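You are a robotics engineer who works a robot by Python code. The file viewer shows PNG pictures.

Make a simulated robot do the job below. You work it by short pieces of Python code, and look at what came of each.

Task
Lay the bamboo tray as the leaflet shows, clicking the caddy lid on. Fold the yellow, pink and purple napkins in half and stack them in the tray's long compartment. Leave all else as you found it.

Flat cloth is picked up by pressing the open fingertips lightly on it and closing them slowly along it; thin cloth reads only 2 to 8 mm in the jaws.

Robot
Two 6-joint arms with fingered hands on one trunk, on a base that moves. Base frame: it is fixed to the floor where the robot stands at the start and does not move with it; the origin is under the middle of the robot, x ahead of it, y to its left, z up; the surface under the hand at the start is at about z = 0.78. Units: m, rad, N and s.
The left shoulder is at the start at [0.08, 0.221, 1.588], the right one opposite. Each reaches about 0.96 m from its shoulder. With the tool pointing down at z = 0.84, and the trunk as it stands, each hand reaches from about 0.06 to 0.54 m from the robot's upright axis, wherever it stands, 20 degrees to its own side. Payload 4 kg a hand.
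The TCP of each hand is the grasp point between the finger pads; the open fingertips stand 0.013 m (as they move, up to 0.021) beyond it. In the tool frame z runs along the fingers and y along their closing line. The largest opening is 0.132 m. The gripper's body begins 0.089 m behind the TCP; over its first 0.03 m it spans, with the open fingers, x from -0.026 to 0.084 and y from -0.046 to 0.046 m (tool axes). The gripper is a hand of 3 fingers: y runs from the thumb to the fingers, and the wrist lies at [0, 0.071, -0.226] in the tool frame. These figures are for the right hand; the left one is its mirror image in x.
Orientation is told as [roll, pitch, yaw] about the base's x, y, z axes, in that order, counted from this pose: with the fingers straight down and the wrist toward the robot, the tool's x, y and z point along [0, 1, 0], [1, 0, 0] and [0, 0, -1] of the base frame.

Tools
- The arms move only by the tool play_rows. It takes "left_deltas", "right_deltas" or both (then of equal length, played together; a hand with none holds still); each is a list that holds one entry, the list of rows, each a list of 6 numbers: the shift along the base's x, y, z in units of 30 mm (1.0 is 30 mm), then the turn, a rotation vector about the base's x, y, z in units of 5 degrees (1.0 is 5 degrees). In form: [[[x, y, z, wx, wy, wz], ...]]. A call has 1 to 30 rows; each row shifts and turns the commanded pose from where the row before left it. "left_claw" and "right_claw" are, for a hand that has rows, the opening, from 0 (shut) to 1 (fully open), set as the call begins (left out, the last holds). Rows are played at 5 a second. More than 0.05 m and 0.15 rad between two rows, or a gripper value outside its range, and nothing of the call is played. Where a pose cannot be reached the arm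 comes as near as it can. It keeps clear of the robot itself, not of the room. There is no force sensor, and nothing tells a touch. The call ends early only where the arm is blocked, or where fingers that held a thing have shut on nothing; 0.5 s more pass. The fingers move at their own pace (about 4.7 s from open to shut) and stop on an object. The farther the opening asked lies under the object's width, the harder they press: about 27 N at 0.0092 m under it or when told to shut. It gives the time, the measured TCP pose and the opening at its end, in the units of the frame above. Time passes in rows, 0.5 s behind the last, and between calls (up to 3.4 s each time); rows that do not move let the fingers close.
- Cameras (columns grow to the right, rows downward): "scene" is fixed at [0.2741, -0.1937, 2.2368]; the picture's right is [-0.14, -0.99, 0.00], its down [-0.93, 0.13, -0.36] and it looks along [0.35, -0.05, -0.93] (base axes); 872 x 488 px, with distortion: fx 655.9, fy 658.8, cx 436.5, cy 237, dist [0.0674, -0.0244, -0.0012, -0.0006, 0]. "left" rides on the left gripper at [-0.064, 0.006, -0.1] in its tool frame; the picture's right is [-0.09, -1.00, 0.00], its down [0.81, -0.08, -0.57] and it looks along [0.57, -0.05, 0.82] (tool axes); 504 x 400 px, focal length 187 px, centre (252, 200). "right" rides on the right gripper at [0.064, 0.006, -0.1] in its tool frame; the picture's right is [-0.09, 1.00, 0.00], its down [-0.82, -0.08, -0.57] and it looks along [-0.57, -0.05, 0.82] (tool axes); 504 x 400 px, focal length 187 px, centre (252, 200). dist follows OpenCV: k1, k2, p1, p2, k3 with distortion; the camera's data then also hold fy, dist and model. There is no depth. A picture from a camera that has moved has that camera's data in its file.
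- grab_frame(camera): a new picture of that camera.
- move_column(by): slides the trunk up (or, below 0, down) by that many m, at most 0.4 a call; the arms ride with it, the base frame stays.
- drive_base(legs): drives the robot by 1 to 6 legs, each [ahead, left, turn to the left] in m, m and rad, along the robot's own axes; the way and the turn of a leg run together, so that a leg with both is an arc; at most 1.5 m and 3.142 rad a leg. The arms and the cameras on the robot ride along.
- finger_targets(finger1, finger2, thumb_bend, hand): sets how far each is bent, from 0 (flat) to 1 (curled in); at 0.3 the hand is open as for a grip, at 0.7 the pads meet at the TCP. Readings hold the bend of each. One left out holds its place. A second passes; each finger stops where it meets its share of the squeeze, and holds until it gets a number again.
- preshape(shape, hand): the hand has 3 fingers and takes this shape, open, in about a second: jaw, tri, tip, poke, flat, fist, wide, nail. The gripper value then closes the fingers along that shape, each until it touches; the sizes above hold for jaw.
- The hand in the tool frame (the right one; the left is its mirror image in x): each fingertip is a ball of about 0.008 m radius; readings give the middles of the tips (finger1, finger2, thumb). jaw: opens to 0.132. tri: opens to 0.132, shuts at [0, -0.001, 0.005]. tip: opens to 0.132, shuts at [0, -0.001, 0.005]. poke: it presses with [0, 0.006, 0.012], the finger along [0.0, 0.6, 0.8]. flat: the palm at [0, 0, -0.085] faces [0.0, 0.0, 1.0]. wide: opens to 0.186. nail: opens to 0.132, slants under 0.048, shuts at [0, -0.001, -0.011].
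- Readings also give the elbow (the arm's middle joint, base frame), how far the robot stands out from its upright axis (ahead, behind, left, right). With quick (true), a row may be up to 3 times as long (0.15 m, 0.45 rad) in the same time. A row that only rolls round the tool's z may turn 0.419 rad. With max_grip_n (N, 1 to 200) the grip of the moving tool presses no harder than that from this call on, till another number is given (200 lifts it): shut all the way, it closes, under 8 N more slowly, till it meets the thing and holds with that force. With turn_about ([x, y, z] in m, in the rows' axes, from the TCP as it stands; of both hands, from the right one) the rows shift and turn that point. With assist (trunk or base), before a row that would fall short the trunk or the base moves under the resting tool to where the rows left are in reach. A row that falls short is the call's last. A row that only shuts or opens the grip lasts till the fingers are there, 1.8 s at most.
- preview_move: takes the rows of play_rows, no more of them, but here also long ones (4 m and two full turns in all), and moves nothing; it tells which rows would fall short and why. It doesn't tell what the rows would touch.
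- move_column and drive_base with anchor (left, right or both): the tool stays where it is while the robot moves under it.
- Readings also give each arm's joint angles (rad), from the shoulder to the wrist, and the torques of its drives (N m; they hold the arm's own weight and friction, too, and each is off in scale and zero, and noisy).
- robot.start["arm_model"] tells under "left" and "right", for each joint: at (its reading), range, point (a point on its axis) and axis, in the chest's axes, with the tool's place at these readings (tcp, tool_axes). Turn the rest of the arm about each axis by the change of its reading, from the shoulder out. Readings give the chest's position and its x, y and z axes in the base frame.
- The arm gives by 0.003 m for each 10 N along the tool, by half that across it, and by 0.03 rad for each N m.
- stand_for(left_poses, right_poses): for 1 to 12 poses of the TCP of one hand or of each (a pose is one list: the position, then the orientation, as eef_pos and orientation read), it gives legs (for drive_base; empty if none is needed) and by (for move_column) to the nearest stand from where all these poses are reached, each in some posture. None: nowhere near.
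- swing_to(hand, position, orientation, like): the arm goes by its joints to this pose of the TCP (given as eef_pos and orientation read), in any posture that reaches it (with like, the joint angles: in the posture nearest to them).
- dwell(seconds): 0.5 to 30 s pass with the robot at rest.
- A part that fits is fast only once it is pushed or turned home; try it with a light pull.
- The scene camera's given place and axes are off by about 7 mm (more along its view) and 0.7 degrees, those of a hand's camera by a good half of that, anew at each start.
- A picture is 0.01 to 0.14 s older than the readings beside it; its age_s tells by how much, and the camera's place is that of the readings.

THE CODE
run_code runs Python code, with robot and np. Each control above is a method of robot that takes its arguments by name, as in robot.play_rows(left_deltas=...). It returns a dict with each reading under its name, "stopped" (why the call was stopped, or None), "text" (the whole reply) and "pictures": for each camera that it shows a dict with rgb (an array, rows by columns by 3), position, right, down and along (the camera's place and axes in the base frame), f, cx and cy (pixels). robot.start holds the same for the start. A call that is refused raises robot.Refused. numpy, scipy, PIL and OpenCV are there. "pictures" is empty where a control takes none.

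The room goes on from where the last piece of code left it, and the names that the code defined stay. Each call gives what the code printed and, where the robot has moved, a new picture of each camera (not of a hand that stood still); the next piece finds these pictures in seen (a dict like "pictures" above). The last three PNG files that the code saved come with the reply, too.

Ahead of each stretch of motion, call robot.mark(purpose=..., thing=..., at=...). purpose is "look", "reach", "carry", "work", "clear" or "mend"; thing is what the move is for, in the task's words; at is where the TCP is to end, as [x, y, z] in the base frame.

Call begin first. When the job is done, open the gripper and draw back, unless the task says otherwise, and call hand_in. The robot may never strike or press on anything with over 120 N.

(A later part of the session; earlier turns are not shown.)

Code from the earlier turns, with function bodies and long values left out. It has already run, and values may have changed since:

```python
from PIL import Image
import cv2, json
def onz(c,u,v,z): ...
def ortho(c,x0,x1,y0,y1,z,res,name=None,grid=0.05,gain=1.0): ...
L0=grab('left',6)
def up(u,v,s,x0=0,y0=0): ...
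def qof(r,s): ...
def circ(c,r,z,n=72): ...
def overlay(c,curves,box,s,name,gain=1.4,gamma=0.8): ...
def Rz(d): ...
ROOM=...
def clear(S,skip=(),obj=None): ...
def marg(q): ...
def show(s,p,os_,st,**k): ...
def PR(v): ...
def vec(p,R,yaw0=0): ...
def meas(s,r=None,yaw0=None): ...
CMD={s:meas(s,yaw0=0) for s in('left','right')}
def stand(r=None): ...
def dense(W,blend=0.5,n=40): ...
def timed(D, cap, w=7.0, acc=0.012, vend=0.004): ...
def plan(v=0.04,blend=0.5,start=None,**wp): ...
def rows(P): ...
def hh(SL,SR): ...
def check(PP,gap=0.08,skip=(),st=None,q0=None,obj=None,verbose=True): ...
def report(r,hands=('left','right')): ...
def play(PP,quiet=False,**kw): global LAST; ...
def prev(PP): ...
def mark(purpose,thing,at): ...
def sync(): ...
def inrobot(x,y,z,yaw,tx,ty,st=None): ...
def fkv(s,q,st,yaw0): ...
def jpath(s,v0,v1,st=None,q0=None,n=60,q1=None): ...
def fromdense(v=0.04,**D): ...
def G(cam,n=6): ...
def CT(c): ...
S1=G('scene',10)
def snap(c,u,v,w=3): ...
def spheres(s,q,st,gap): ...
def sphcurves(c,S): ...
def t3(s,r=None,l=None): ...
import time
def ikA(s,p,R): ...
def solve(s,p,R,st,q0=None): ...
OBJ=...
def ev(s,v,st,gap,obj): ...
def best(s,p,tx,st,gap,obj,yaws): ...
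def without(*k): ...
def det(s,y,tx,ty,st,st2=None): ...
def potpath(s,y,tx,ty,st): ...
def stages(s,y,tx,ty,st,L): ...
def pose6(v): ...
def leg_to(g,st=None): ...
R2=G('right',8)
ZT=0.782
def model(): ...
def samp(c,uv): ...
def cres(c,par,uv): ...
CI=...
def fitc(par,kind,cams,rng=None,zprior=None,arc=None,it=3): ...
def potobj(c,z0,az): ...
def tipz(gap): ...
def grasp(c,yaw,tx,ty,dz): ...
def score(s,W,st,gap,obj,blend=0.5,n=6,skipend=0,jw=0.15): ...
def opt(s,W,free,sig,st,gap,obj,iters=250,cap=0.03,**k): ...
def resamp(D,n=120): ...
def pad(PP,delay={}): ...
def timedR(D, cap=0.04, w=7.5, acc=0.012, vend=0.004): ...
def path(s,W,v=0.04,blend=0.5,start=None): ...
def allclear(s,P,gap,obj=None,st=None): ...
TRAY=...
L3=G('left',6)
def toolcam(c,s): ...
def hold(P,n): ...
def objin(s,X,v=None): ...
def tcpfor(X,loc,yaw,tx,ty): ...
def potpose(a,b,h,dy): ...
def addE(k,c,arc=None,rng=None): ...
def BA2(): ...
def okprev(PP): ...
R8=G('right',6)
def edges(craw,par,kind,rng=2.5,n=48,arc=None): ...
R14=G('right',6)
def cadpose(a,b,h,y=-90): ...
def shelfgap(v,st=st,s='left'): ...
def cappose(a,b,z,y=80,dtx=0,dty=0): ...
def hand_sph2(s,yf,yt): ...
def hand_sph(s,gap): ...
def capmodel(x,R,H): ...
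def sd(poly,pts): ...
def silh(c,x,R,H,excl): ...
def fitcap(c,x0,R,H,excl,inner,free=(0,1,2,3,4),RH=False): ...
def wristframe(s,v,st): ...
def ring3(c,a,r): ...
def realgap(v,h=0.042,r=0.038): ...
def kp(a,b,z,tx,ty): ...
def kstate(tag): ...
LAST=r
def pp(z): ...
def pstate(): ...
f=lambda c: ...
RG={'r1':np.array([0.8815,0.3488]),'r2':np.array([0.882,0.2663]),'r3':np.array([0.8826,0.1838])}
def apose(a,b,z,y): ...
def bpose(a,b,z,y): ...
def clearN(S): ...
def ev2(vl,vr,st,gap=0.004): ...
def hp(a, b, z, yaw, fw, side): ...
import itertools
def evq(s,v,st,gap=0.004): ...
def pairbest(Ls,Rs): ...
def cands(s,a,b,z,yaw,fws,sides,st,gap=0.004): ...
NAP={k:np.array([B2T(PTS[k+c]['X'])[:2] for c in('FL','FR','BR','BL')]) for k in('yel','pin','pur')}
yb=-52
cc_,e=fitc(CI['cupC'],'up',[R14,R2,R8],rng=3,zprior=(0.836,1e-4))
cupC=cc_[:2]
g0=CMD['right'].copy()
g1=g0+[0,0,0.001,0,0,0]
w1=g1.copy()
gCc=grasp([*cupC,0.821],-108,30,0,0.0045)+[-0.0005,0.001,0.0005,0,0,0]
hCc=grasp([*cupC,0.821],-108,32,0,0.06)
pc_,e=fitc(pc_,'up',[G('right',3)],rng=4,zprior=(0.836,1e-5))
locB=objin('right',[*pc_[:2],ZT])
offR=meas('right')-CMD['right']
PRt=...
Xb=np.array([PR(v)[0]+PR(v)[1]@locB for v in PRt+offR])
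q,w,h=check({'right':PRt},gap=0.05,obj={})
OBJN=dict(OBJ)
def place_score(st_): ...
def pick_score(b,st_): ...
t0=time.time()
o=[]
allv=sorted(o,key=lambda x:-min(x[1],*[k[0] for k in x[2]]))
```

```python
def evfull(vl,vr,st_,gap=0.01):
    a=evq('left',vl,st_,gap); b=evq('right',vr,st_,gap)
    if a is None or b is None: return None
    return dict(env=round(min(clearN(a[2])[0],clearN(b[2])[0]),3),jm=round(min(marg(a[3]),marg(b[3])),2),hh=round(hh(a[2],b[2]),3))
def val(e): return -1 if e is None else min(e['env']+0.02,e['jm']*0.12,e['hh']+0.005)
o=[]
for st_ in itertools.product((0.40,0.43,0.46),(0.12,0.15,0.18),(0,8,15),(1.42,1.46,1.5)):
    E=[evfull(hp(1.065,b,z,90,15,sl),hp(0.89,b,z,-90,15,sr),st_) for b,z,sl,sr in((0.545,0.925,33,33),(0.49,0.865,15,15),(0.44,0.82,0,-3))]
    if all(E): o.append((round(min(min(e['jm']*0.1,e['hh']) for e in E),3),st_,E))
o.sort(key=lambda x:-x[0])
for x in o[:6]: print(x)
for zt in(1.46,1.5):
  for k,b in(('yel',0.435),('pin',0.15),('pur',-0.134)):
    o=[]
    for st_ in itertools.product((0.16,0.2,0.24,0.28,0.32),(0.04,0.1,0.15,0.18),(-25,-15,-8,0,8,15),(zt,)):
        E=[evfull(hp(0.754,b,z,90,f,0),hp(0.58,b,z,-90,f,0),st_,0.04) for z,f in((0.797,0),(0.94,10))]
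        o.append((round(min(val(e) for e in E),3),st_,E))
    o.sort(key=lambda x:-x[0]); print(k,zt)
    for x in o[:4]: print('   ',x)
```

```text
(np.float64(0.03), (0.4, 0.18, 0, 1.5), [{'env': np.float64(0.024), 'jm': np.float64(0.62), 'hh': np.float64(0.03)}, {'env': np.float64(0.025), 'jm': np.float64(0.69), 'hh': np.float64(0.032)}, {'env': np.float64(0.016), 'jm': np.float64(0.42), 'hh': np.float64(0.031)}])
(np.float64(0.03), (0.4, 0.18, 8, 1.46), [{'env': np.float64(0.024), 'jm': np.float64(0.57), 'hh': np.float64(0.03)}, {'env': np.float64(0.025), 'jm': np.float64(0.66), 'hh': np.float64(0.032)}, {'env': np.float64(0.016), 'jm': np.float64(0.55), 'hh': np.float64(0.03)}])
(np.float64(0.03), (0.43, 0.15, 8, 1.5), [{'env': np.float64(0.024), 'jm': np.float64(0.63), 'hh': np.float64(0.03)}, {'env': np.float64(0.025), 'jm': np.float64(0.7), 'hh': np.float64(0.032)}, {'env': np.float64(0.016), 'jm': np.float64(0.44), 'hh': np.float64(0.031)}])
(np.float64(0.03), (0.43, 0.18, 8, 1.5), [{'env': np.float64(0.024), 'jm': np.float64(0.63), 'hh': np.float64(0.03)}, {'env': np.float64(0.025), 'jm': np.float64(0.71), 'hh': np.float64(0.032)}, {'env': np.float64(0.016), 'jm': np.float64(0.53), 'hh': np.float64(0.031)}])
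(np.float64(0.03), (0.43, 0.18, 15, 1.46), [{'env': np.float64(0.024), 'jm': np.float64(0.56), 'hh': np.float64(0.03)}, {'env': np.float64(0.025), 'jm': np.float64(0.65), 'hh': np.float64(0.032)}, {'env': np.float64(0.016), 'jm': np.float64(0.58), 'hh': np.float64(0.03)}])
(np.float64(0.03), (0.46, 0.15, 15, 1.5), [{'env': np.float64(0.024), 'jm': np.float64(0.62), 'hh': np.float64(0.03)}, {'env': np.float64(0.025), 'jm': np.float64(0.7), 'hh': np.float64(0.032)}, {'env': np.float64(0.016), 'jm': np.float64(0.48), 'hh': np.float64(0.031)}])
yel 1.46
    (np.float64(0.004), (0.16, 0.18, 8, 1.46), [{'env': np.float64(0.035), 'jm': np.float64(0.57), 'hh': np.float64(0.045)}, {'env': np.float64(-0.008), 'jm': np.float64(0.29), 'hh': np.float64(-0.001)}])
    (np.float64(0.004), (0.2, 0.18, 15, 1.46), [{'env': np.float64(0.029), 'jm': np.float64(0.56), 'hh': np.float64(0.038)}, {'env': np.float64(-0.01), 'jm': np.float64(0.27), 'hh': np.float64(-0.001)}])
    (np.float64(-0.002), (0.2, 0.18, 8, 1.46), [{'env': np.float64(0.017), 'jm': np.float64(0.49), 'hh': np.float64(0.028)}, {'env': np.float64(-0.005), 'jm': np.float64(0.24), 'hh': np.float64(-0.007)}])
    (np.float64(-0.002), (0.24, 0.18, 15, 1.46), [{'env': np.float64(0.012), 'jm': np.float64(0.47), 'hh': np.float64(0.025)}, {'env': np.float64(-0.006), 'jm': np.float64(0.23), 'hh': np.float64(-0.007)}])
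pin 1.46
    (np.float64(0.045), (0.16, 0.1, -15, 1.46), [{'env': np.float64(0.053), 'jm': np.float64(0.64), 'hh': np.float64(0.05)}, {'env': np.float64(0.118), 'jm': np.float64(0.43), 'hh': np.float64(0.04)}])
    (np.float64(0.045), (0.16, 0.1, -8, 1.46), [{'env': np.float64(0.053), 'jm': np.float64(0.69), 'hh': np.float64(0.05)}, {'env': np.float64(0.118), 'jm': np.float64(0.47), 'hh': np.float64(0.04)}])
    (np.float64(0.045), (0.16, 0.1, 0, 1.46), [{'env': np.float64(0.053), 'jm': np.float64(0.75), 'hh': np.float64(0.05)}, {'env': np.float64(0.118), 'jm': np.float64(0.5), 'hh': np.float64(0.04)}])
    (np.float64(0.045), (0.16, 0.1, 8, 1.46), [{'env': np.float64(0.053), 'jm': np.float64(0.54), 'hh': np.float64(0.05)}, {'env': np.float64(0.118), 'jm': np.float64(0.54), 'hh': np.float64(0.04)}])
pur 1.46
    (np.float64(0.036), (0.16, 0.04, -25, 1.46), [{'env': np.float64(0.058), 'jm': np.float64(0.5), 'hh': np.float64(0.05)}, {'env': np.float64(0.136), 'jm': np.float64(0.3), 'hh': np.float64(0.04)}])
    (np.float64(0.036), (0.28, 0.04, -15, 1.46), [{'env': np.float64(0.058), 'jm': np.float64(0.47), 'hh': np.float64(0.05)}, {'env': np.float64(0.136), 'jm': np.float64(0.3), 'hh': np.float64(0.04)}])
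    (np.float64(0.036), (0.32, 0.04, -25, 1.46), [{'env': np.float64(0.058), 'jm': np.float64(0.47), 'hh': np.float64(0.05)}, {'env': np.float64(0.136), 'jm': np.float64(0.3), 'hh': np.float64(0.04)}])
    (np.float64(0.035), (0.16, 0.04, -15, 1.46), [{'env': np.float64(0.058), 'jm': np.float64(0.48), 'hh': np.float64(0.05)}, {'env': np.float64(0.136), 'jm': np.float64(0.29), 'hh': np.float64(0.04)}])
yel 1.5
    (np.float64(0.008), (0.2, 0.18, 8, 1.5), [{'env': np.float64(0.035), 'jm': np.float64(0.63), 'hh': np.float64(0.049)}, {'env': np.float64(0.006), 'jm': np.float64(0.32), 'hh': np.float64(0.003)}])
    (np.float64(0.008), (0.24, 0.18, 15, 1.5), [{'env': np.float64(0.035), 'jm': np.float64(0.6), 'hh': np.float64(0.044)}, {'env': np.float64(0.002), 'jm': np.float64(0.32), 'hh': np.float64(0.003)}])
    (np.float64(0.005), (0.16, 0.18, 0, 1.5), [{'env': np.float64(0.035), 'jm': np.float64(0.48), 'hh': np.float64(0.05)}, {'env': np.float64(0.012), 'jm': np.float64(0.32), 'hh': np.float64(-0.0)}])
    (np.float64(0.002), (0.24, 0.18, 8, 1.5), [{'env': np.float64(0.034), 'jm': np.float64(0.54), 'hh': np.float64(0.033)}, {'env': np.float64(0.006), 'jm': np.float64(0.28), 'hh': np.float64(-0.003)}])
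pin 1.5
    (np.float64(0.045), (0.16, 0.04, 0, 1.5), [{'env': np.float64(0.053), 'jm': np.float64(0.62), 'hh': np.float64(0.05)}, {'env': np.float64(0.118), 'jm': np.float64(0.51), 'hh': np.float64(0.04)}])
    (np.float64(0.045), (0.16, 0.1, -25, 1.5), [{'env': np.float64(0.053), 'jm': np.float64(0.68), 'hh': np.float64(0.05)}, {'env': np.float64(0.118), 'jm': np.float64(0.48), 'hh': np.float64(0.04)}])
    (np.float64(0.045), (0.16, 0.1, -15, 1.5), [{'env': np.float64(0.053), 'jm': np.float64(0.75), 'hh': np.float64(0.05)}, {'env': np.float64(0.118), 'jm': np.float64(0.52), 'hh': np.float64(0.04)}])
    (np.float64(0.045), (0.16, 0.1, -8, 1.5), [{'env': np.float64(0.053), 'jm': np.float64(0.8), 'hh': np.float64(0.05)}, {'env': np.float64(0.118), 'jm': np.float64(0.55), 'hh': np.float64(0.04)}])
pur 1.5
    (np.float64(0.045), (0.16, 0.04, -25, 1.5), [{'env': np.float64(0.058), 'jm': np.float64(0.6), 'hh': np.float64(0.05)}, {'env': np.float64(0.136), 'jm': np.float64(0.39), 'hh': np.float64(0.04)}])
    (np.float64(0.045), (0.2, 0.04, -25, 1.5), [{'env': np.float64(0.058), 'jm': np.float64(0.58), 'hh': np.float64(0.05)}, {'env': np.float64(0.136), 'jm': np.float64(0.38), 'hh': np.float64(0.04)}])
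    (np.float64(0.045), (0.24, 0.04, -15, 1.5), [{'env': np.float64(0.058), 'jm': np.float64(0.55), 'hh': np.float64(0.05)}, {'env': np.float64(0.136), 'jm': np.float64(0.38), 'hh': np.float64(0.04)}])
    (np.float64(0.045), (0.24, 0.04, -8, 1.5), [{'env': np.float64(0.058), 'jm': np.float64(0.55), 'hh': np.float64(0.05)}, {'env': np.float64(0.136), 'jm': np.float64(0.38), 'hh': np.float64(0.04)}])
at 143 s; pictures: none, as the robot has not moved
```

```python
print('bin',[onz(CT(L0),*up(u,v,3),0.0)[:2].round(2) for u,v in[(1012,590),(1060,533),(1100,530),(1120,513),(1142,530)]],[onz(CT(L3),u,v,0.3)[:2].round(2) for u,v in[(186,340),(183,360)]],[onz(CT(L3),u,v,0.0)[:2].round(2) for u,v in[(186,335),(193,345)]])
ZTR=1.49; PS=(0.43,0.175,5,ZTR); KS={'yel':(0.20,0.17,5,ZTR),'pin':(0.24,0.14,5,ZTR),'pur':(0.24,0.05,-10,ZTR)}
def ride(v,s0,s1):
    v=np.array(v,float); p=Rz(s1[2]-s0[2])@(np.r_[v[:2]-s0[:2],0]); return np.array([s1[0]+p[0],s1[1]+p[1],v[2]+s1[3]-s0[3],v[3]+s1[2]-s0[2],v[4],v[5]])
def sweep(q,s0,s1,gap=0.01):
    out=[]
    for t in np.linspace(0,1,7):
        s=tuple(np.array(s0)*(1-t)+np.array(s1)*t); out+=[clearN(spheres(h,q[h],s,gap))+(h,round(t,2)) for h in q]
    return min(out)
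st=stand()
g0=CMD['right'].copy(); g1=g0+[0,0,0.001,0,0,0]; w1=g1.copy(); w1[:3]-=PR(g0)[1][:,2]*0.055
eR=hp(0.82,0.15,0.885,-85,28,0); eL=hp(0.90,0.40,0.92,92,20,8)
PRt=path('right',[w1,eR],v=[0.016,0.035],start=g1,blend=0.4); PRt=np.vstack([g0,g1,g1,g1,PRt]); allclear('right',PRt[3:],0.068)
PL=path('left',[eL],v=0.015); allclear('left',PL,0.06)
PP=pad({'left':PL,'right':PRt}); q,w,h=check(PP,gap=0.068,obj={})
s1=(*st[:3],ZTR); print(sweep(q,st,s1,0.068),sweep(q,s1,KS['yel'],0.068))
vl,vr=ride(eL,st,KS['yel']),ride(eR,st,KS['yel']); print(vl,vr)
# cloth outline from the unobstructed scene picture
def outline(c,col,box,z=0.784,res=0.0005):
    o=ortho(CT(c),*box,z,res,grid=0).astype(float); R_,G_,B_=o[...,0],o[...,1],o[...,2]
    m={'yel':(R_>0.85*G_)&(B_<0.5*G_),'pin':(R_>1.05*G_)&(B_>0.9*G_)&(R_>B_),'pur':(B_>1.25*G_)&(R_>0.95*G_)}[col]
    n,lab,stt,_=cv2.connectedComponentsWithStats(m.astype(np.uint8)); m=lab==1+stt[1:,4].argmax(); return m,box,res
OUT={}
for k,bx in(('yel',(0.52,0.81,0.295,0.585)),('pin',(0.52,0.81,0.008,0.295)),('pur',(0.52,0.81,-0.28,0.008))):
    m,box,res_=outline(S1,k,bx); OUT[k]=(m,box,res_); print(k,'area',m.sum()*res_**2)
    for a in(0.55,0.58,0.62,0.667,0.71,0.754,0.785):
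        j=np.where(m[int((box[1]-a)/res_)])[0]; print('   a',a,'b %.4f %.4f mid %.4f w %.4f'%(box[3]-j.max()*res_,box[3]-j.min()*res_,box[3]-j.mean()*res_,(j.max()-j.min())*res_))
    i=np.where(m[:,m.shape[1]//2])[0]; print('   mid line a',box[1]-i.max()*res_,box[1]-i.min()*res_)
```

```text
bin [array([-0.25,  0.53]), array([-0.26,  0.36]), array([-0.34,  0.33]), array([-0.35,  0.28]), array([-0.43,  0.3 ])] [array([-0.03,  0.36]), array([-0.15,  0.33])] [array([-0.3 ,  0.34]), array([-0.35,  0.26])]
right rows 12 jmarg 0.40 {'r3': 0.004, 'tray': 0.007, 'r2': 0.017, 'top': 0.034}
left rows 7 jmarg 0.12 {}
left rows 15 err 0.0002 marg 0.12 dq 0.02 clear 0.074 ('leftwall', 0) q [ 0.34 -0.06  2.16  0.68 -1.89  1.44]
right rows 15 err 0.0001 marg 0.40 dq 0.13 clear 0.080 ('table', 0) q [-0.73 -0.23  2.16  0.29 -1.2   2.04]
hand-hand 0.140
(np.float64(0.03988179612350106), 'r3', 'right', np.float64(0.0)) (np.float64(0.0068912765824233994), 'leftwall', 'left', np.float64(1.0))
[  0.6429   0.5008   1.0347  97.025  -20.267   -7.2971] [  0.5851   0.2448   0.9997 -79.975   27.8935  -2.4404]
yel area 0.06329525
   a 0.55 b 0.3150 0.5650 mid 0.4400 w 0.2500
   a 0.58 b 0.3135 0.5615 mid 0.4375 w 0.2480
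   a 0.62 b 0.3095 0.5625 mid 0.4360 w 0.2530
   a 0.667 b 0.3050 0.5595 mid 0.4322 w 0.2545
   a 0.71 b 0.3045 0.5565 mid 0.4305 w 0.2520
   a 0.754 b 0.3070 0.5560 mid 0.4315 w 0.2490
   a 0.785 b 0.3075 0.5575 mid 0.4325 w 0.2500
   mid line a 0.545 0.8005000000000001
pin area 0.062496499999999996
   a 0.55 b 0.0300 0.2785 mid 0.1542 w 0.2485
   a 0.58 b 0.0295 0.2760 mid 0.1527 w 0.2465
   a 0.62 b 0.0255 0.2755 mid 0.1505 w 0.2500
   a 0.667 b 0.0200 0.2740 mid 0.1470 w 0.2540
   a 0.71 b 0.0200 0.2695 mid 0.1447 w 0.2495
   a 0.754 b 0.0230 0.2690 mid 0.1460 w 0.2460
   a 0.785 b 0.0235 0.2720 mid 0.1477 w 0.2485
   mid line a 0.5455000000000001 0.8005000000000001
pur area 0.0617905
   a 0.55 b -0.2545 -0.0065 mid -0.1323 w 0.2480
   a 0.58 b -0.2555 -0.0090 mid -0.1323 w 0.2465
   a 0.62 b -0.2590 -0.0100 mid -0.1345 w 0.2490
   a 0.667 b -0.2650 -0.0115 mid -0.1382 w 0.2535
   a 0.71 b -0.2650 -0.0150 mid -0.1400 w 0.2500
   a 0.754 b -0.2615 -0.0155 mid -0.1385 w 0.2460
   a 0.785 b -0.2605 -0.0135 mid -0.1370 w 0.2470
   mid line a 0.547 0.8005000000000001
at 143 s; pictures: none, as the robot has not moved
```

```python
import inspect
print(CMD, stand())
```

```text
{'left': array([  0.87 ,   0.455,   0.92 , 108.   , -22.   ,  -8.   ]), 'right': array([  0.879 ,   0.1834,   0.8339, -52.    ,  30.    ,   0.    ])} (np.float64(0.4298460253676897), np.float64(0.1092529380639233), np.float64(-0.02501533486215888), np.float64(1.3752999999999997))
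at 143 s; pictures: none, as the robot has not moved
```

```python
print(ROOM,OBJ,OBJN,TRAY,NAP,KS,PS,ZTR)
cs=G('scene',3); Image.fromarray(cs['rgb']).resize((1744,976),Image.BICUBIC).save('s.png')
cl=G('left',3); cr=G('right',3); Image.fromarray(np.hstack([cl['rgb'],cr['rgb']])).resize((2016,800),Image.BICUBIC).save('h.png')
Image.fromarray(S1['rgb']).resize((1744,976),Image.BICUBIC).save('s1.png')
```

```text
{'back': ([1.148, -2, 0], [2, 2, 3]), 'leftwall': ([-2, 0.598, 0], [2, 2, 3]), 'shelf': ([0.938, -0.265, 1.138], [1.2, 0.221, 2]), 'rail': ([-0.3, 0.525, 1.04], [0.37, 0.6, 1.11]), 'towel': ([0.93, -1.5, 0.85], [1.2, -0.43, 1.2]), 'brL': ([1.068, 0.17, 1.085], [1.2, 0.192, 1.14]), 'brR': ([1.068, -0.237, 1.085], [1.2, -0.21, 1.14])} {'pot': (array([1.0239, 0.3025]), 0.049, 0.8410000000000001), 'handle': (array([0.9659, 0.3025]), 0.008, 0.855), 'lid': ([1.0226, 0.3044], 0.032, 0.892), 'pot2': (array([1.0239, 0.3025]), 0.044, 0.855), 'pot3': (array([1.0239, 0.3025]), 0.037, 0.868), 'handle2': (array([0.9509, 0.3025]), 0.008, 0.855), 'spout': (array([1.0819, 0.3025]), 0.009, 0.8460000000000001), 'spout2': (array([1.0979, 0.3025]), 0.007, 0.863), 'strainer': (array([1.0225, 0.3028]), 0.0385, 0.872), 'collar': (array([1.0225, 0.3028]), 0.029, 0.883), 'knob': ([1.0226, 0.3044], 0.009, 0.909), 'caddy': (array([1.0246, 0.185 ]), 0.03, 0.851), 'neck': ([1.0248, 0.184], 0.0236, 0.867), 'r1': (array([0.8815, 0.3488]), 0.029, 0.846), 'r2': (array([0.8815, 0.2652]), 0.029, 0.846), 'r3': (array([0.8822, 0.1828]), 0.029, 0.846)} {'pot': (array([1.0239, 0.3025]), 0.049, 0.8410000000000001), 'handle': (array([0.9659, 0.3025]), 0.008, 0.855), 'lid': ([1.0226, 0.3044], 0.032, 0.892), 'pot2': (array([1.0239, 0.3025]), 0.044, 0.855), 'pot3': (array([1.0239, 0.3025]), 0.037, 0.868),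 'handle2': (array([0.9509, 0.3025]), 0.008, 0.855), 'spout': (array([1.0819, 0.3025]), 0.009, 0.8460000000000001), 'spout2': (array([1.0979, 0.3025]), 0.007, 0.863), 'strainer': (array([1.0225, 0.3028]), 0.0385, 0.872), 'collar': (array([1.0225, 0.3028]), 0.029, 0.883), 'knob': ([1.0226, 0.3044], 0.009, 0.909), 'caddy': (array([1.0246, 0.185 ]), 0.03, 0.851), 'neck': ([1.0248, 0.184], 0.0236, 0.867), 'r1': (array([0.8815, 0.3488]), 0.029, 0.846), 'r2': (array([0.8815, 0.2652]), 0.029, 0.846), 'r3': (array([0.8822, 0.1828]), 0.029, 0.846)} {'f': ([0.828, 0.131, 0], [0.837, 0.575, 0.81]), 'b': ([1.12, 0.131, 0], [1.13, 0.575, 0.81]), 'r': ([0.828, 0.131, 0], [1.13, 0.14, 0.81]), 'l': ([0.828, 0.566, 0], [1.13, 0.575, 0.81]), 'd': ([0.828, 0.398, 0], [1.13, 0.404, 0.81]), 'fl': ([0.828, 0.131, 0], [1.13, 0.575, 0.789])} {'yel': array([[0.5417, 0.5651],
       [0.5381, 0.3162],
       [0.7904, 0.3088],
       [0.7943, 0.5566]]), 'pin': array([[0.5418, 0.2792],
       [0.5383, 0.03  ],
       [0.7901, 0.0242],
       [0.7932, 0.2726]]), 'pur': array([[ 0.5433, -0.0064],
       [ 0.5391, -0.2549],
       [ 0.7906, -0.2608],
       [ 0.796 , -0.013 ]])} {'yel': (0.2, 0.17, 5, 1.49), 'pin': (0.24, 0.14, 5, 1.49), 'pur': (0.24, 0.05, -10, 1.49)} (0.43, 0.175, 5, 1.49) 1.49
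at 143 s; pictures: s.png, s1.png
```

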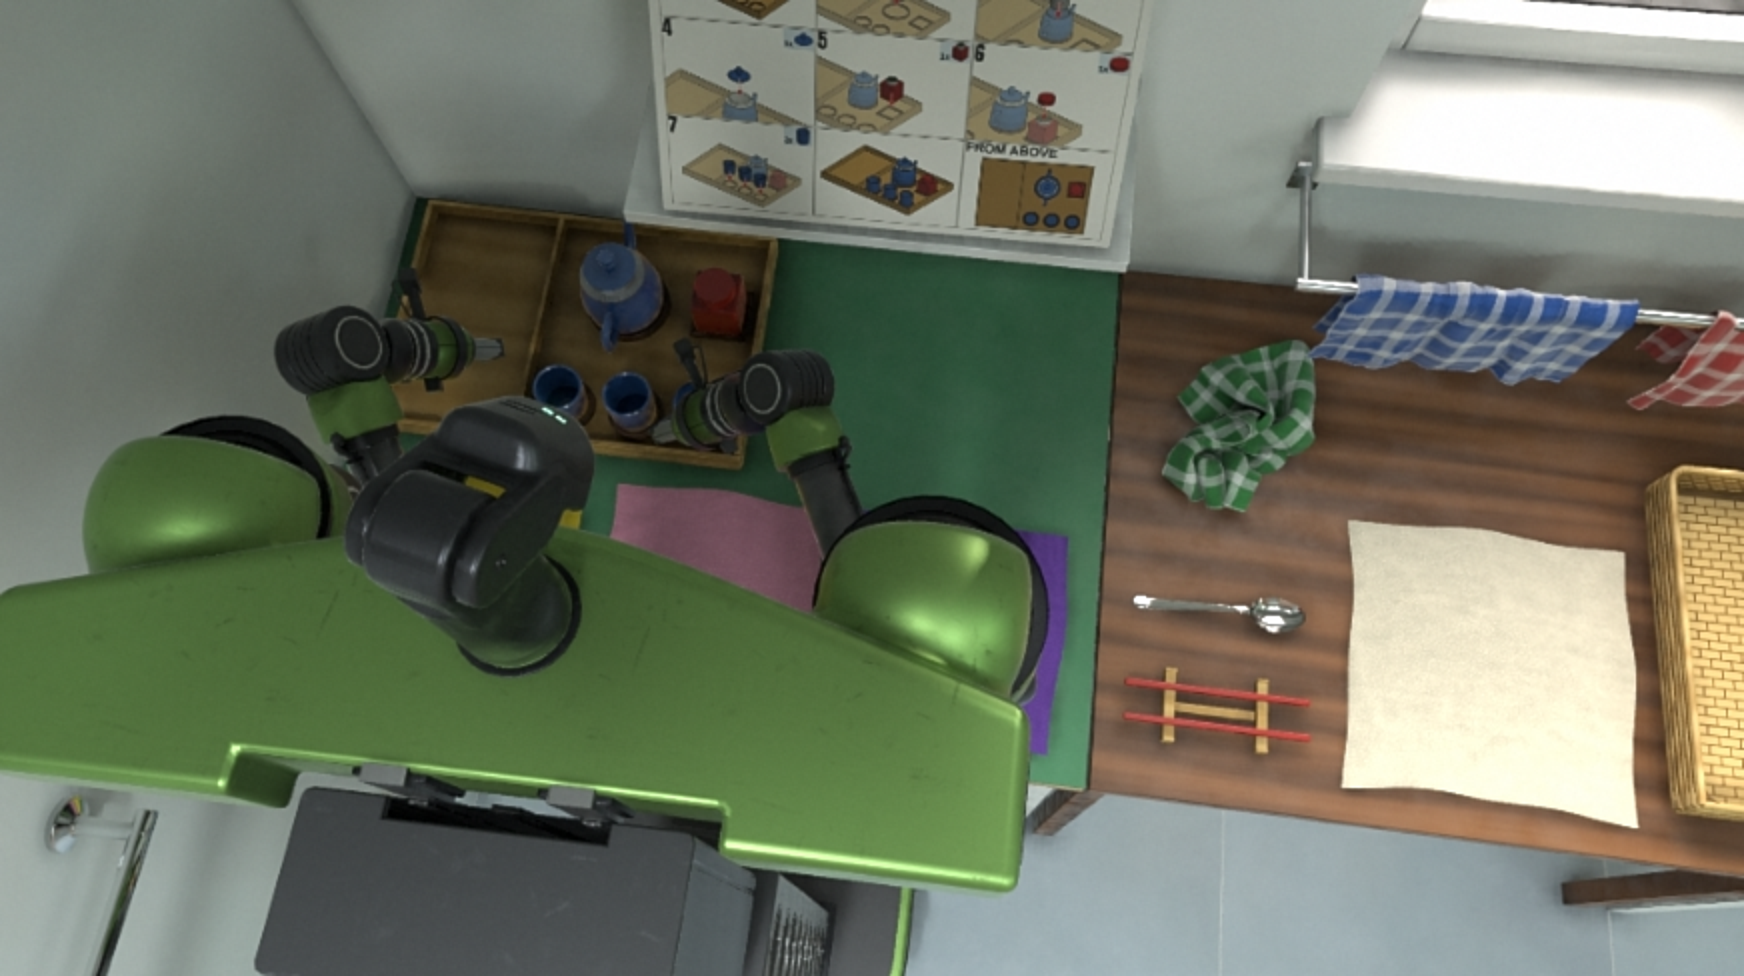

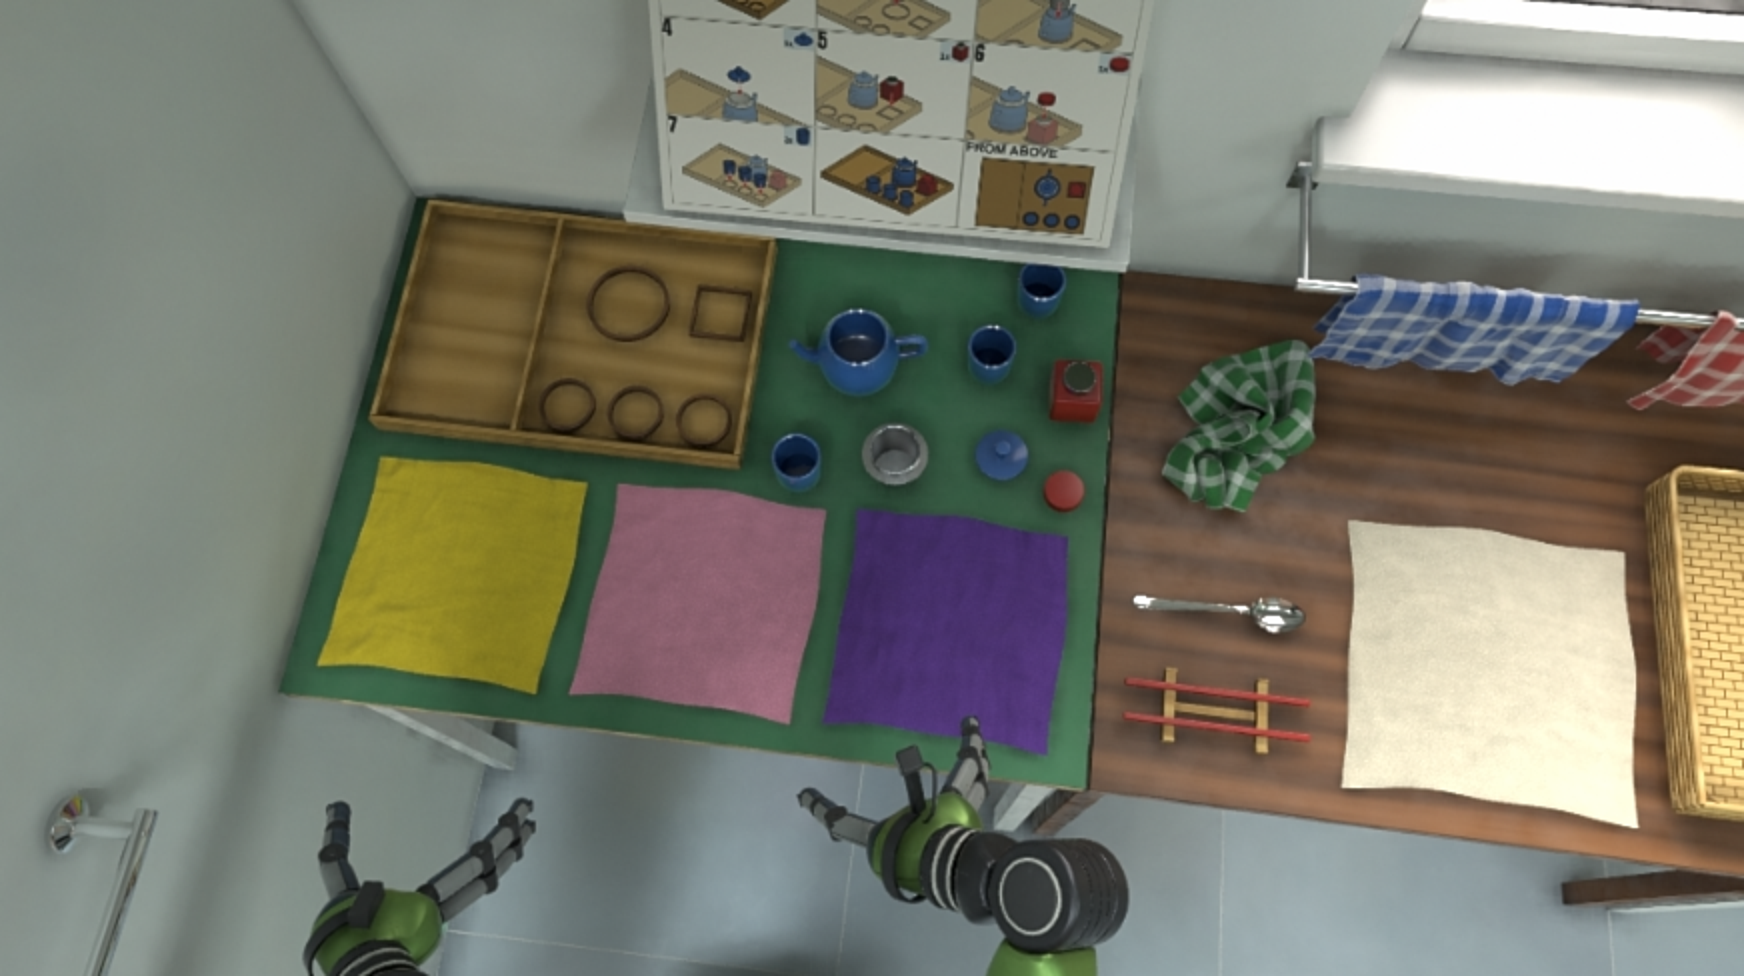

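```python
st0=stand()
p,R=PR(CMD['right']); print(R[:,2])
r1_=CMD['right'].copy(); r1_[:3]=p-R[:,2]*0.035
eR=hp(0.82,0.15,0.885,-85,28,0)
for eL in [hp(0.90,0.36,0.93,92,20,8),hp(0.88,0.36,0.92,92,15,8),hp(0.89,0.37,0.92,92,15,10),hp(0.90,0.35,0.93,90,15,10)]:
    PP=pad({'right':path('right',[r1_,eR],v=[0.012,0.025]),'left':path('left',[eL],v=0.025)},delay={'right':4})
    q,w,h=check(PP,gap={'left':0.05,'right':0.068},skip=('r3',))
    s1=(st0[0],st0[1],st0[2],ZTR)
    print(sweep(q,st0,s1,0.05),sweep(q,s1,KS['yel'],0.05), ride(eL,st0,KS['yel']).round(3), ride(eR,st0,KS['yel']).round(3))
```

```text
[ 0.394   0.3078 -0.866 ]
right rows 16 err 0.0001 marg 0.40 dq 0.11 clear 0.017 ('r2', 0) q [-0.73 -0.23  2.16  0.29 -1.2   2.04]
left rows 16 err 0.0001 marg 0.16 dq 0.06 clear 0.062 ('r1', 3) q [ 0.22 -0.08  2.21  0.65 -1.85  1.54]
hand-hand 0.096
(np.float64(0.03912713150031588), 'r3', 'right', np.float64(0.0)) (np.float64(0.03290701154308538), 'rail', 'left', np.float64(1.0)) [  0.646   0.461   1.045  97.025 -20.267  -7.297] [  0.585   0.245   1.    -79.975  27.893  -2.44 ]
right rows 16 err 0.0001 marg 0.40 dq 0.11 clear 0.017 ('r2', 0) q [-0.73 -0.23  2.16  0.29 -1.2   2.04]
left rows 16 err 0.0001 marg 0.10 dq 0.06 clear 0.057 ('r1', 3) q [ 0.22 -0.08  2.21  0.65 -1.91  1.58]
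hand-hand 0.097
(np.float64(0.03912713150031588), 'r3', 'right', np.float64(0.0)) (np.float64(0.033737969592753755), 'rail', 'left', np.float64(1.0)) [  0.626   0.459   1.035  97.025 -15.27   -7.472] [  0.585   0.245   1.    -79.975  27.893  -2.44 ]
right rows 16 err 0.0001 marg 0.40 dq 0.11 clear 0.017 ('r2', 0) q [-0.73 -0.23  2.16  0.29 -1.2   2.04]
left rows 16 err 0.0001 marg 0.09 dq 0.06 clear 0.056 ('r1', 6) q [ 0.22 -0.06  2.18  0.61 -1.91  1.57]
hand-hand 0.106
(np.float64(0.03912713150031588), 'r3', 'right', np.float64(0.0)) (np.float64(0.03064069168182479), 'rail', 'left', np.float64(1.0)) [  0.636   0.47    1.035  97.025 -15.34   -9.47 ] [  0.585   0.245   1.    -79.975  27.893  -2.44 ]
right rows 16 err 0.0001 marg 0.40 dq 0.11 clear 0.017 ('r2', 0) q [-0.73 -0.23  2.16  0.29 -1.2   2.04]
left rows 16 err 0.0001 marg 0.08 dq 0.07 clear 0.061 ('r1', 3) q [ 0.15 -0.02  2.18  0.6  -1.93  1.61]
hand-hand 0.085
(np.float64(0.03912713150031588), 'r3', 'right', np.float64(0.0)) (np.float64(0.028153202095431915), 'rail', 'left', np.float64(1.0)) [  0.647   0.451   1.045  95.025 -15.    -10.   ] [  0.585   0.245   1.    -79.975  27.893  -2.44 ]
at 143 s; pictures: none, as the robot has not moved
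```

```python
eL=hp(0.90,0.36,0.93,92,20,8)
PP=pad({'right':path('right',[r1_,eR],v=[0.012,0.025]),'left':path('left',[eL],v=0.025)},delay={'right':4})
allclear('right',PP['right'],0.068); allclear('left',PP['left'],0.06)
if okprev(PP):
    mark('clear','cup',eR)
    r=play(PP,right_claw=0.52,left_claw=0.33)
```

```text
right rows 16 jmarg 0.40 {'r3': 0.004, 'tray': 0.006, 'r2': 0.017, 'top': 0.033}
left rows 16 jmarg 0.16 {}
right T [  0.821    0.1501   0.8848 -84.7402  27.8892  -2.2657] d [ 0.001   0.0001 -0.0002  0.2598 -0.0043  0.1747] gap 0.0684 q [-0.74 -0.23  2.16  0.3  -1.19  2.03]
left T [  0.8986   0.3597   0.9281  92.0508 -20.2943  -7.1393] d [-0.0014 -0.0003 -0.0019  0.0508 -0.0273  0.1578] gap 0.0436 q [ 0.22 -0.09  2.22  0.66 -1.84  1.53]
t 146.7 stopped None stand [ 0.429  0.109 -0.025  1.375]
at 147 s; pictures: scene, right, left
```

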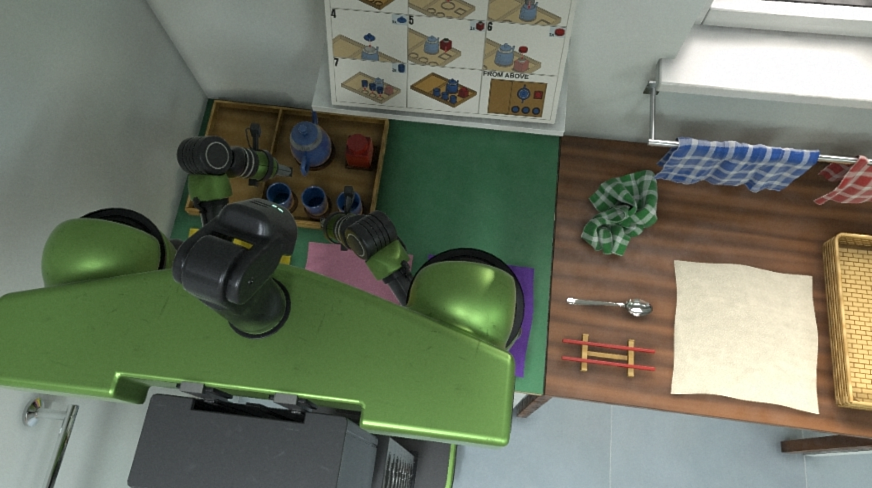

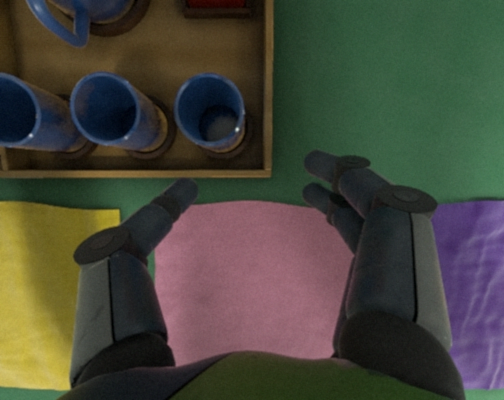

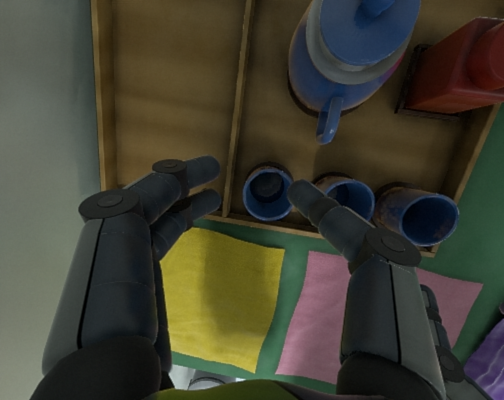

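```python
cl=G('left',5); cr=G('right',5)
C=[circ(np.r_[OBJ[k][0],0.846],0.029) if len(inspect.signature(circ).parameters)<=3 else None for k in('r1','r2','r3')]
```

```text
(c, r, z, n=72)
at 147 s; pictures: none, as the robot has not moved
```

```python
C=[circ(OBJ[k][0],0.029,0.846) for k in('r1','r2','r3')]
overlay(CT(cr),C,(0,0,300,200),4,'a.png',gain=1.8); overlay(CT(cl),C,(200,0,504,270),4,'b.png',gain=1.8)
```

```text
at 147 s; pictures: a.png, b.png
```

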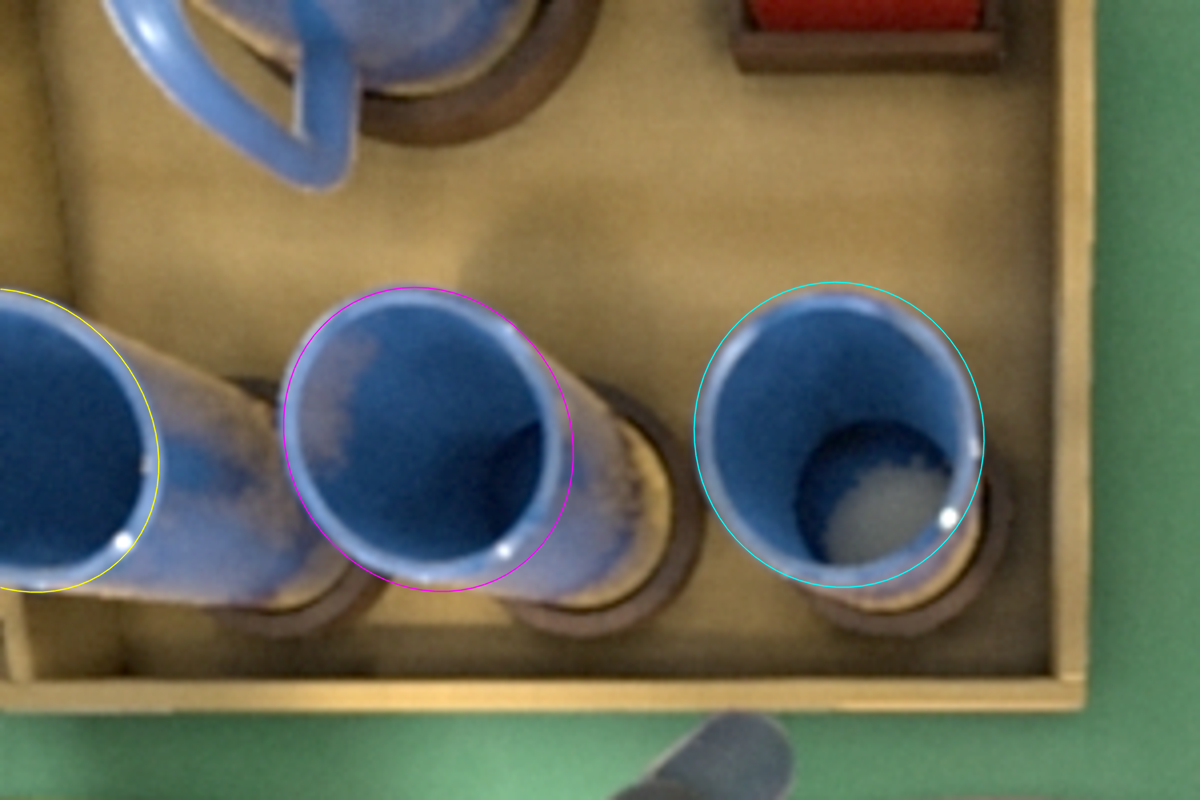

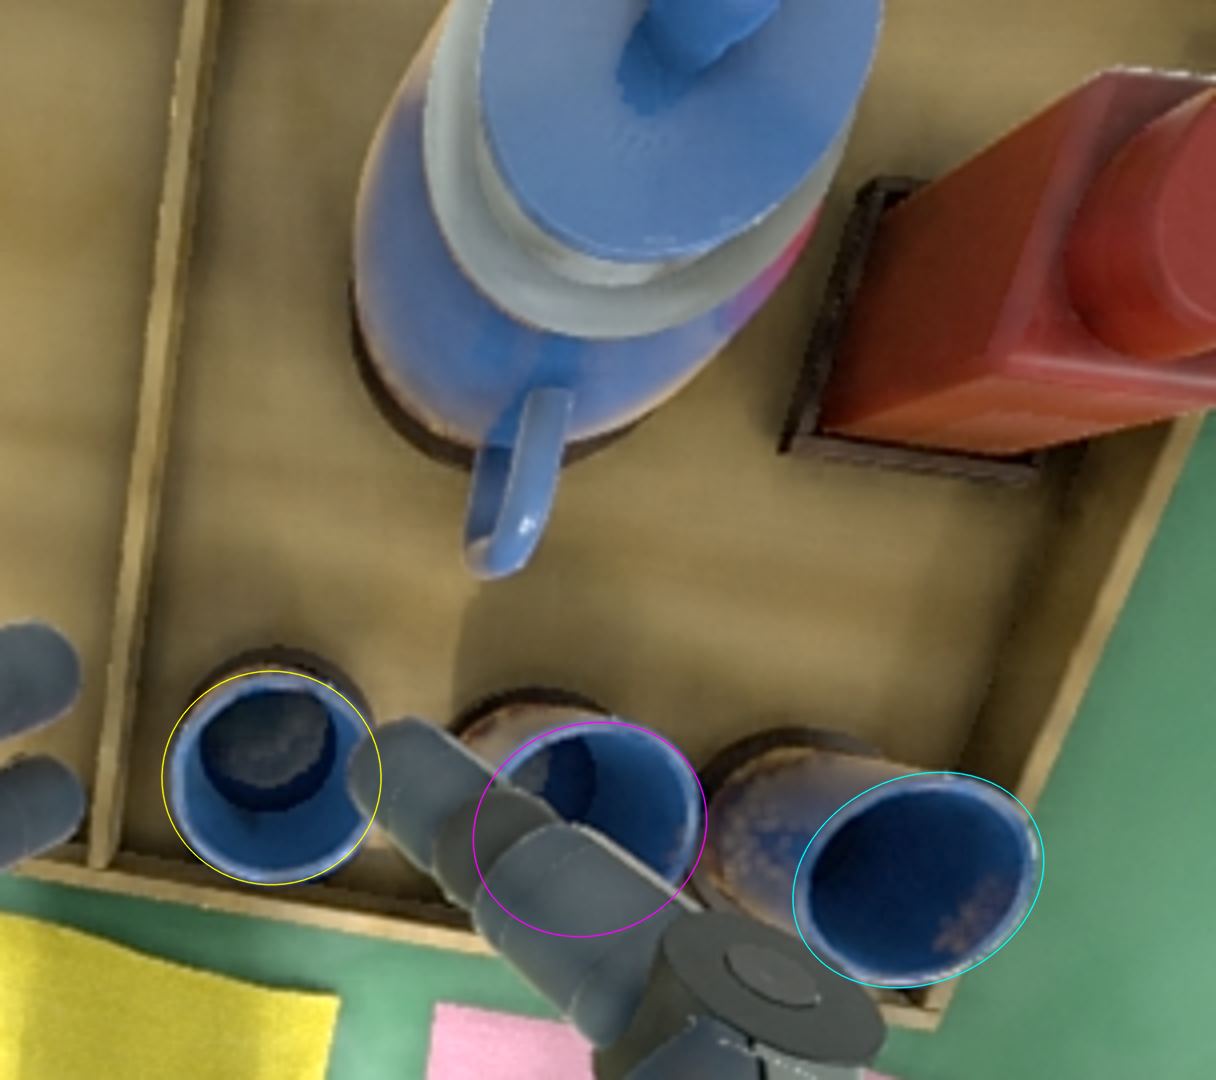

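```python
def sim(PP,st,q0,gap=0.01,name=''):
    q=dict(q0); N=len(PP['left']); W={s:[9,'',0,9,0,0] for s in PP}; H=(9,0)
    for i in range(N):
        S={}
        for s in PP:
            qq,e=solve(s,*PR(PP[s][i]),st,q[s]); 
            if i: W[s][5]=max(W[s][5],np.abs(qq-q[s]).max())
            q[s]=qq; S[s]=spheres(s,qq,st,gap); c=clearN(S[s])
            if c[0]<W[s][0]: W[s][:3]=c[0],c[1],i
            W[s][3]=min(W[s][3],marg(qq)); W[s][4]=max(W[s][4],e)
        H=min(H,(hh(S['left'],S['right']),i))
    print(name,'rows',N-1,' | '.join('%s clr %.3f %s@%d jm %.2f err %.4f dq %.2f'%(s[0],*W[s]) for s in W),'hh %.3f@%d'%H)
    return q
st0=stand(); K=KS['yel']
c0={s:ride(CMD[s],st0,K) for s in CMD}; q0={s:qof(LAST,s) for s in CMD}
gL=np.array([0.757,0.4315,0.796,90,0,-1.]); gR=np.array([0.582,0.4375,0.796,-90,0,-1.])
up_=np.array([0,0,0.035,0,0,0])
PA=plan(start=c0,left=[gL+2*up_,gL+0.5*up_],right=[gR+2*up_,gR+0.5*up_],v=[0.04,0.02])
q=sim(PA,K,q0,0.044,'approach')
PB=plan(start={s:PA[s][-1] for s in PA},left=[gL],right=[gR],v=0.008); q=sim(PB,K,q,0.044,'down')
print(q)
for side in (0,10,20,30):
  for fw in (0,10,15):
    for z in (0.94,):
        for b in (0.43,0.47):
            print(side,fw,z,b,evfull(hp(0.757,b,z,90,fw,side),hp(0.582,b,z,-90,fw,side),K), evfull(ride(hp(0.757,b,z,90,fw,side),K,PS),ride(hp(0.582,b,z,-90,fw,side),K,PS),PS))
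```

```text
approach rows 12 l clr 0.012 rail@7 jm 0.16 err 0.0001 dq 0.17 | r clr 0.074 table@12 jm 0.40 err 0.0001 dq 0.16 hh 0.007@9
down rows 3 l clr 0.039 rail@0 jm 0.51 err 0.0002 dq 0.04 | r clr 0.057 table@3 jm 0.72 err 0.0002 dq 0.04 hh 0.018@0
{'left': array([ 0.1123,  0.4463,  0.8002,  0.6703, -1.4418,  1.2148]), 'right': array([-0.8802,  0.4192,  0.8448,  0.5497, -0.7547,  2.231 ])}
0 0 0.94 0.43 {'env': np.float64(0.024), 'jm': np.float64(0.19), 'hh': np.float64(-0.0)} {'env': np.float64(0.035), 'jm': np.float64(0.19), 'hh': np.float64(-0.0)}
0 0 0.94 0.47 {'env': np.float64(0.0), 'jm': np.float64(0.15), 'hh': np.float64(-0.014)} {'env': np.float64(-0.005), 'jm': np.float64(0.15), 'hh': np.float64(-0.014)}
0 10 0.94 0.43 {'env': np.float64(0.011), 'jm': np.float64(0.28), 'hh': np.float64(-0.004)} {'env': np.float64(0.035), 'jm': np.float64(0.28), 'hh': np.float64(-0.004)}
0 10 0.94 0.47 {'env': np.float64(0.0), 'jm': np.float64(0.24), 'hh': np.float64(-0.018)} {'env': np.float64(-0.005), 'jm': np.float64(0.24), 'hh': np.float64(-0.018)}
0 15 0.94 0.43 {'env': np.float64(0.012), 'jm': np.float64(0.34), 'hh': np.float64(-0.005)} {'env': np.float64(0.035), 'jm': np.float64(0.34), 'hh': np.float64(-0.005)}
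0 15 0.94 0.47 {'env': np.float64(0.0), 'jm': np.float64(0.29), 'hh': np.float64(-0.02)} {'env': np.float64(-0.005), 'jm': np.float64(0.29), 'hh': np.float64(-0.02)}
10 0 0.94 0.43 {'env': np.float64(0.033), 'jm': np.float64(0.21), 'hh': np.float64(0.009)} {'env': np.float64(0.072), 'jm': np.float64(0.21), 'hh': np.float64(0.009)}
10 0 0.94 0.47 {'env': np.float64(0.025), 'jm': np.float64(0.18), 'hh': np.float64(-0.0)} {'env': np.float64(0.036), 'jm': np.float64(0.18), 'hh': np.float64(-0.0)}
10 10 0.94 0.43 {'env': np.float64(0.021), 'jm': np.float64(0.32), 'hh': np.float64(0.006)} {'env': np.float64(0.075), 'jm': np.float64(0.32), 'hh': np.float64(0.006)}
10 10 0.94 0.47 {'env': np.float64(0.011), 'jm': np.float64(0.28), 'hh': np.float64(-0.004)} {'env': np.float64(0.035), 'jm': np.float64(0.28), 'hh': np.float64(-0.004)}
10 15 0.94 0.43 {'env': np.float64(0.022), 'jm': np.float64(0.38), 'hh': np.float64(0.005)} {'env': np.float64(0.075), 'jm': np.float64(0.38), 'hh': np.float64(0.005)}
10 15 0.94 0.47 {'env': np.float64(0.012), 'jm': np.float64(0.34), 'hh': np.float64(-0.006)} {'env': np.float64(0.035), 'jm': np.float64(0.34), 'hh': np.float64(-0.006)}
20 0 0.94 0.43 {'env': np.float64(0.043), 'jm': np.float64(0.24), 'hh': np.float64(0.02)} {'env': np.float64(0.072), 'jm': np.float64(0.24), 'hh': np.float64(0.02)}
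20 0 0.94 0.47 {'env': np.float64(0.033), 'jm': np.float64(0.21), 'hh': np.float64(0.01)} {'env': np.float64(0.072), 'jm': np.float64(0.21), 'hh': np.float64(0.01)}
20 10 0.94 0.43 {'env': np.float64(0.031), 'jm': np.float64(0.35), 'hh': np.float64(0.016)} {'env': np.float64(0.079), 'jm': np.float64(0.35), 'hh': np.float64(0.016)}
20 10 0.94 0.47 {'env': np.float64(0.021), 'jm': np.float64(0.33), 'hh': np.float64(0.006)} {'env': np.float64(0.078), 'jm': np.float64(0.33), 'hh': np.float64(0.006)}
20 15 0.94 0.43 {'env': np.float64(0.031), 'jm': np.float64(0.42), 'hh': np.float64(0.016)} {'env': np.float64(0.079), 'jm': np.float64(0.42), 'hh': np.float64(0.016)}
20 15 0.94 0.47 {'env': np.float64(0.022), 'jm': np.float64(0.39), 'hh': np.float64(0.006)} {'env': np.float64(0.077), 'jm': np.float64(0.39), 'hh': np.float64(0.006)}
30 0 0.94 0.43 {'env': np.float64(0.055), 'jm': np.float64(0.26), 'hh': np.float64(0.028)} {'env': np.float64(0.067), 'jm': np.float64(0.26), 'hh': np.float64(0.028)}
30 0 0.94 0.47 {'env': np.float64(0.043), 'jm': np.float64(0.25), 'hh': np.float64(0.022)} {'env': np.float64(0.072), 'jm': np.float64(0.25), 'hh': np.float64(0.022)}
30 10 0.94 0.43 {'env': np.float64(0.041), 'jm': np.float64(0.39), 'hh': np.float64(0.023)} {'env': np.float64(0.068), 'jm': np.float64(0.39), 'hh': np.float64(0.023)}
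30 10 0.94 0.47 {'env': np.float64(0.031), 'jm': np.float64(0.37), 'hh': np.float64(0.018)} {'env': np.float64(0.092), 'jm': np.float64(0.37), 'hh': np.float64(0.018)}
30 15 0.94 0.43 {'env': np.float64(0.039), 'jm': np.float64(0.46), 'hh': np.float64(0.023)} {'env': np.float64(0.069), 'jm': np.float64(0.46), 'hh': np.float64(0.023)}
30 15 0.94 0.47 {'env': np.float64(0.031), 'jm': np.float64(0.44), 'hh': np.float64(0.017)} {'env': np.float64(0.094), 'jm': np.float64(0.44), 'hh': np.float64(0.017)}
at 147 s; pictures: none, as the robot has not moved
```

```python
res=[]
for a in (0.17,0.20,0.23,0.26):
  for b in (0.13,0.16,0.19,0.22):
    for hd in (-5,0,5,10,15):
        K_=(a,b,hd,ZTR); m=[]
        for (z,bb,fw,side) in ((0.796,0.434,0,0),(0.86,0.434,0,12),(0.94,0.45,8,28)):
            e=evfull(hp(0.757,bb,z,90,fw,side),hp(0.582,bb,z,-90,fw,side),K_,0.03)
            m.append((-1,-1,-1) if e is None else (e['env'],e['hh'],e['jm']))
        m=np.array(m).min(0); res.append((min(m[0],m[1]*1.5,m[2]*0.15),K_,m))
res.sort(key=lambda t:-t[0])
for r_ in res[:12]: print(r_)
print([r_ for r_ in res if r_[1]==(0.2,0.16,5,ZTR)])
SL=spheres('left',q['left'],K,0.04); SR=spheres('right',q['right'],K,0.04)
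d=np.linalg.norm(SL[:,None,:3]-SR[None,:,:3],axis=2)-SL[:,None,3]-SR[None,:,3]; i,j=np.unravel_index(d.argmin(),d.shape); print(len(SL),i,j,SL[i],SR[j])
```

```text
(np.float64(0.0345), (0.17, 0.16, 5, 1.49), array([0.037, 0.023, 0.37 ]))
(np.float64(0.033), (0.2, 0.16, 10, 1.49), array([0.036, 0.022, 0.36 ]))
(np.float64(0.0315), (0.23, 0.16, 15, 1.49), array([0.036, 0.021, 0.35 ]))
(np.float64(0.03), (0.17, 0.19, -5, 1.49), array([0.03, 0.02, 0.34]))
(np.float64(0.027), (0.17, 0.19, 0, 1.49), array([0.027, 0.024, 0.36 ]))
(np.float64(0.026999999999999996), (0.17, 0.16, 0, 1.49), array([0.037, 0.018, 0.35 ]))
(np.float64(0.026999999999999996), (0.2, 0.16, 5, 1.49), array([0.037, 0.018, 0.34 ]))
(np.float64(0.025500000000000002), (0.2, 0.13, 10, 1.49), array([0.037, 0.017, 0.35 ]))
(np.float64(0.025500000000000002), (0.23, 0.16, 10, 1.49), array([0.037, 0.017, 0.33 ]))
(np.float64(0.025500000000000002), (0.26, 0.16, 15, 1.49), array([0.035, 0.017, 0.32 ]))
(np.float64(0.025), (0.17, 0.19, 5, 1.49), array([0.025, 0.028, 0.38 ]))
(np.float64(0.024), (0.2, 0.19, -5, 1.49), array([0.028, 0.016, 0.32 ]))
[(np.float64(0.026999999999999996), (0.2, 0.16, 5, 1.49), array([0.037, 0.018, 0.34 ]))]
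59 49 24 [0.5947 0.4655 1.0995 0.038 ] [0.5814 0.4073 1.0514 0.012 ]
at 147 s; pictures: none, as the robot has not moved
```

```python
KS['yel']=(0.19,0.16,7,ZTR); K=KS['yel']; st0=stand()
q0={s:qof(LAST,s) for s in CMD}; s1=(st0[0],st0[1],st0[2],ZTR)
print(sweep(q0,st0,s1,0.06),sweep(q0,s1,K,0.06),leg_to(K))
mark('reach','yellow napkin',gL)
LAST=robot.move_column(by=float(ZTR-st0[3])); print(LAST['stopped'])
if not LAST['stopped']:
    LAST=robot.drive_base(legs=[leg_to(K)]); print(LAST['stopped'])
sync(); report(LAST)
```

```text
(np.float64(0.03969384109497034), 'r3', 'right', np.float64(0.0)) (np.float64(0.042272257718165285), 'rail', 'left', np.float64(1.0)) [-0.23608981232025295, 0.06545993779586258, 0.12260964759643667]
None
None
left T [  0.6294   0.4672   1.0419  99.0481 -20.1803  -7.1376] d [0. 0. 0. 0. 0. 0.] gap 0.0436 q [ 0.23 -0.09  2.22  0.66 -1.85  1.53]
right T [  0.5781   0.2487   0.9989 -77.7524  27.7746  -2.265 ] d [0. 0. 0. 0. 0. 0.] gap 0.0684 q [-0.73 -0.23  2.16  0.3  -1.2   2.03]
t 150.6 stopped None stand [0.195 0.161 6.908 1.49 ]
at 151 s; pictures: scene, right, left
```

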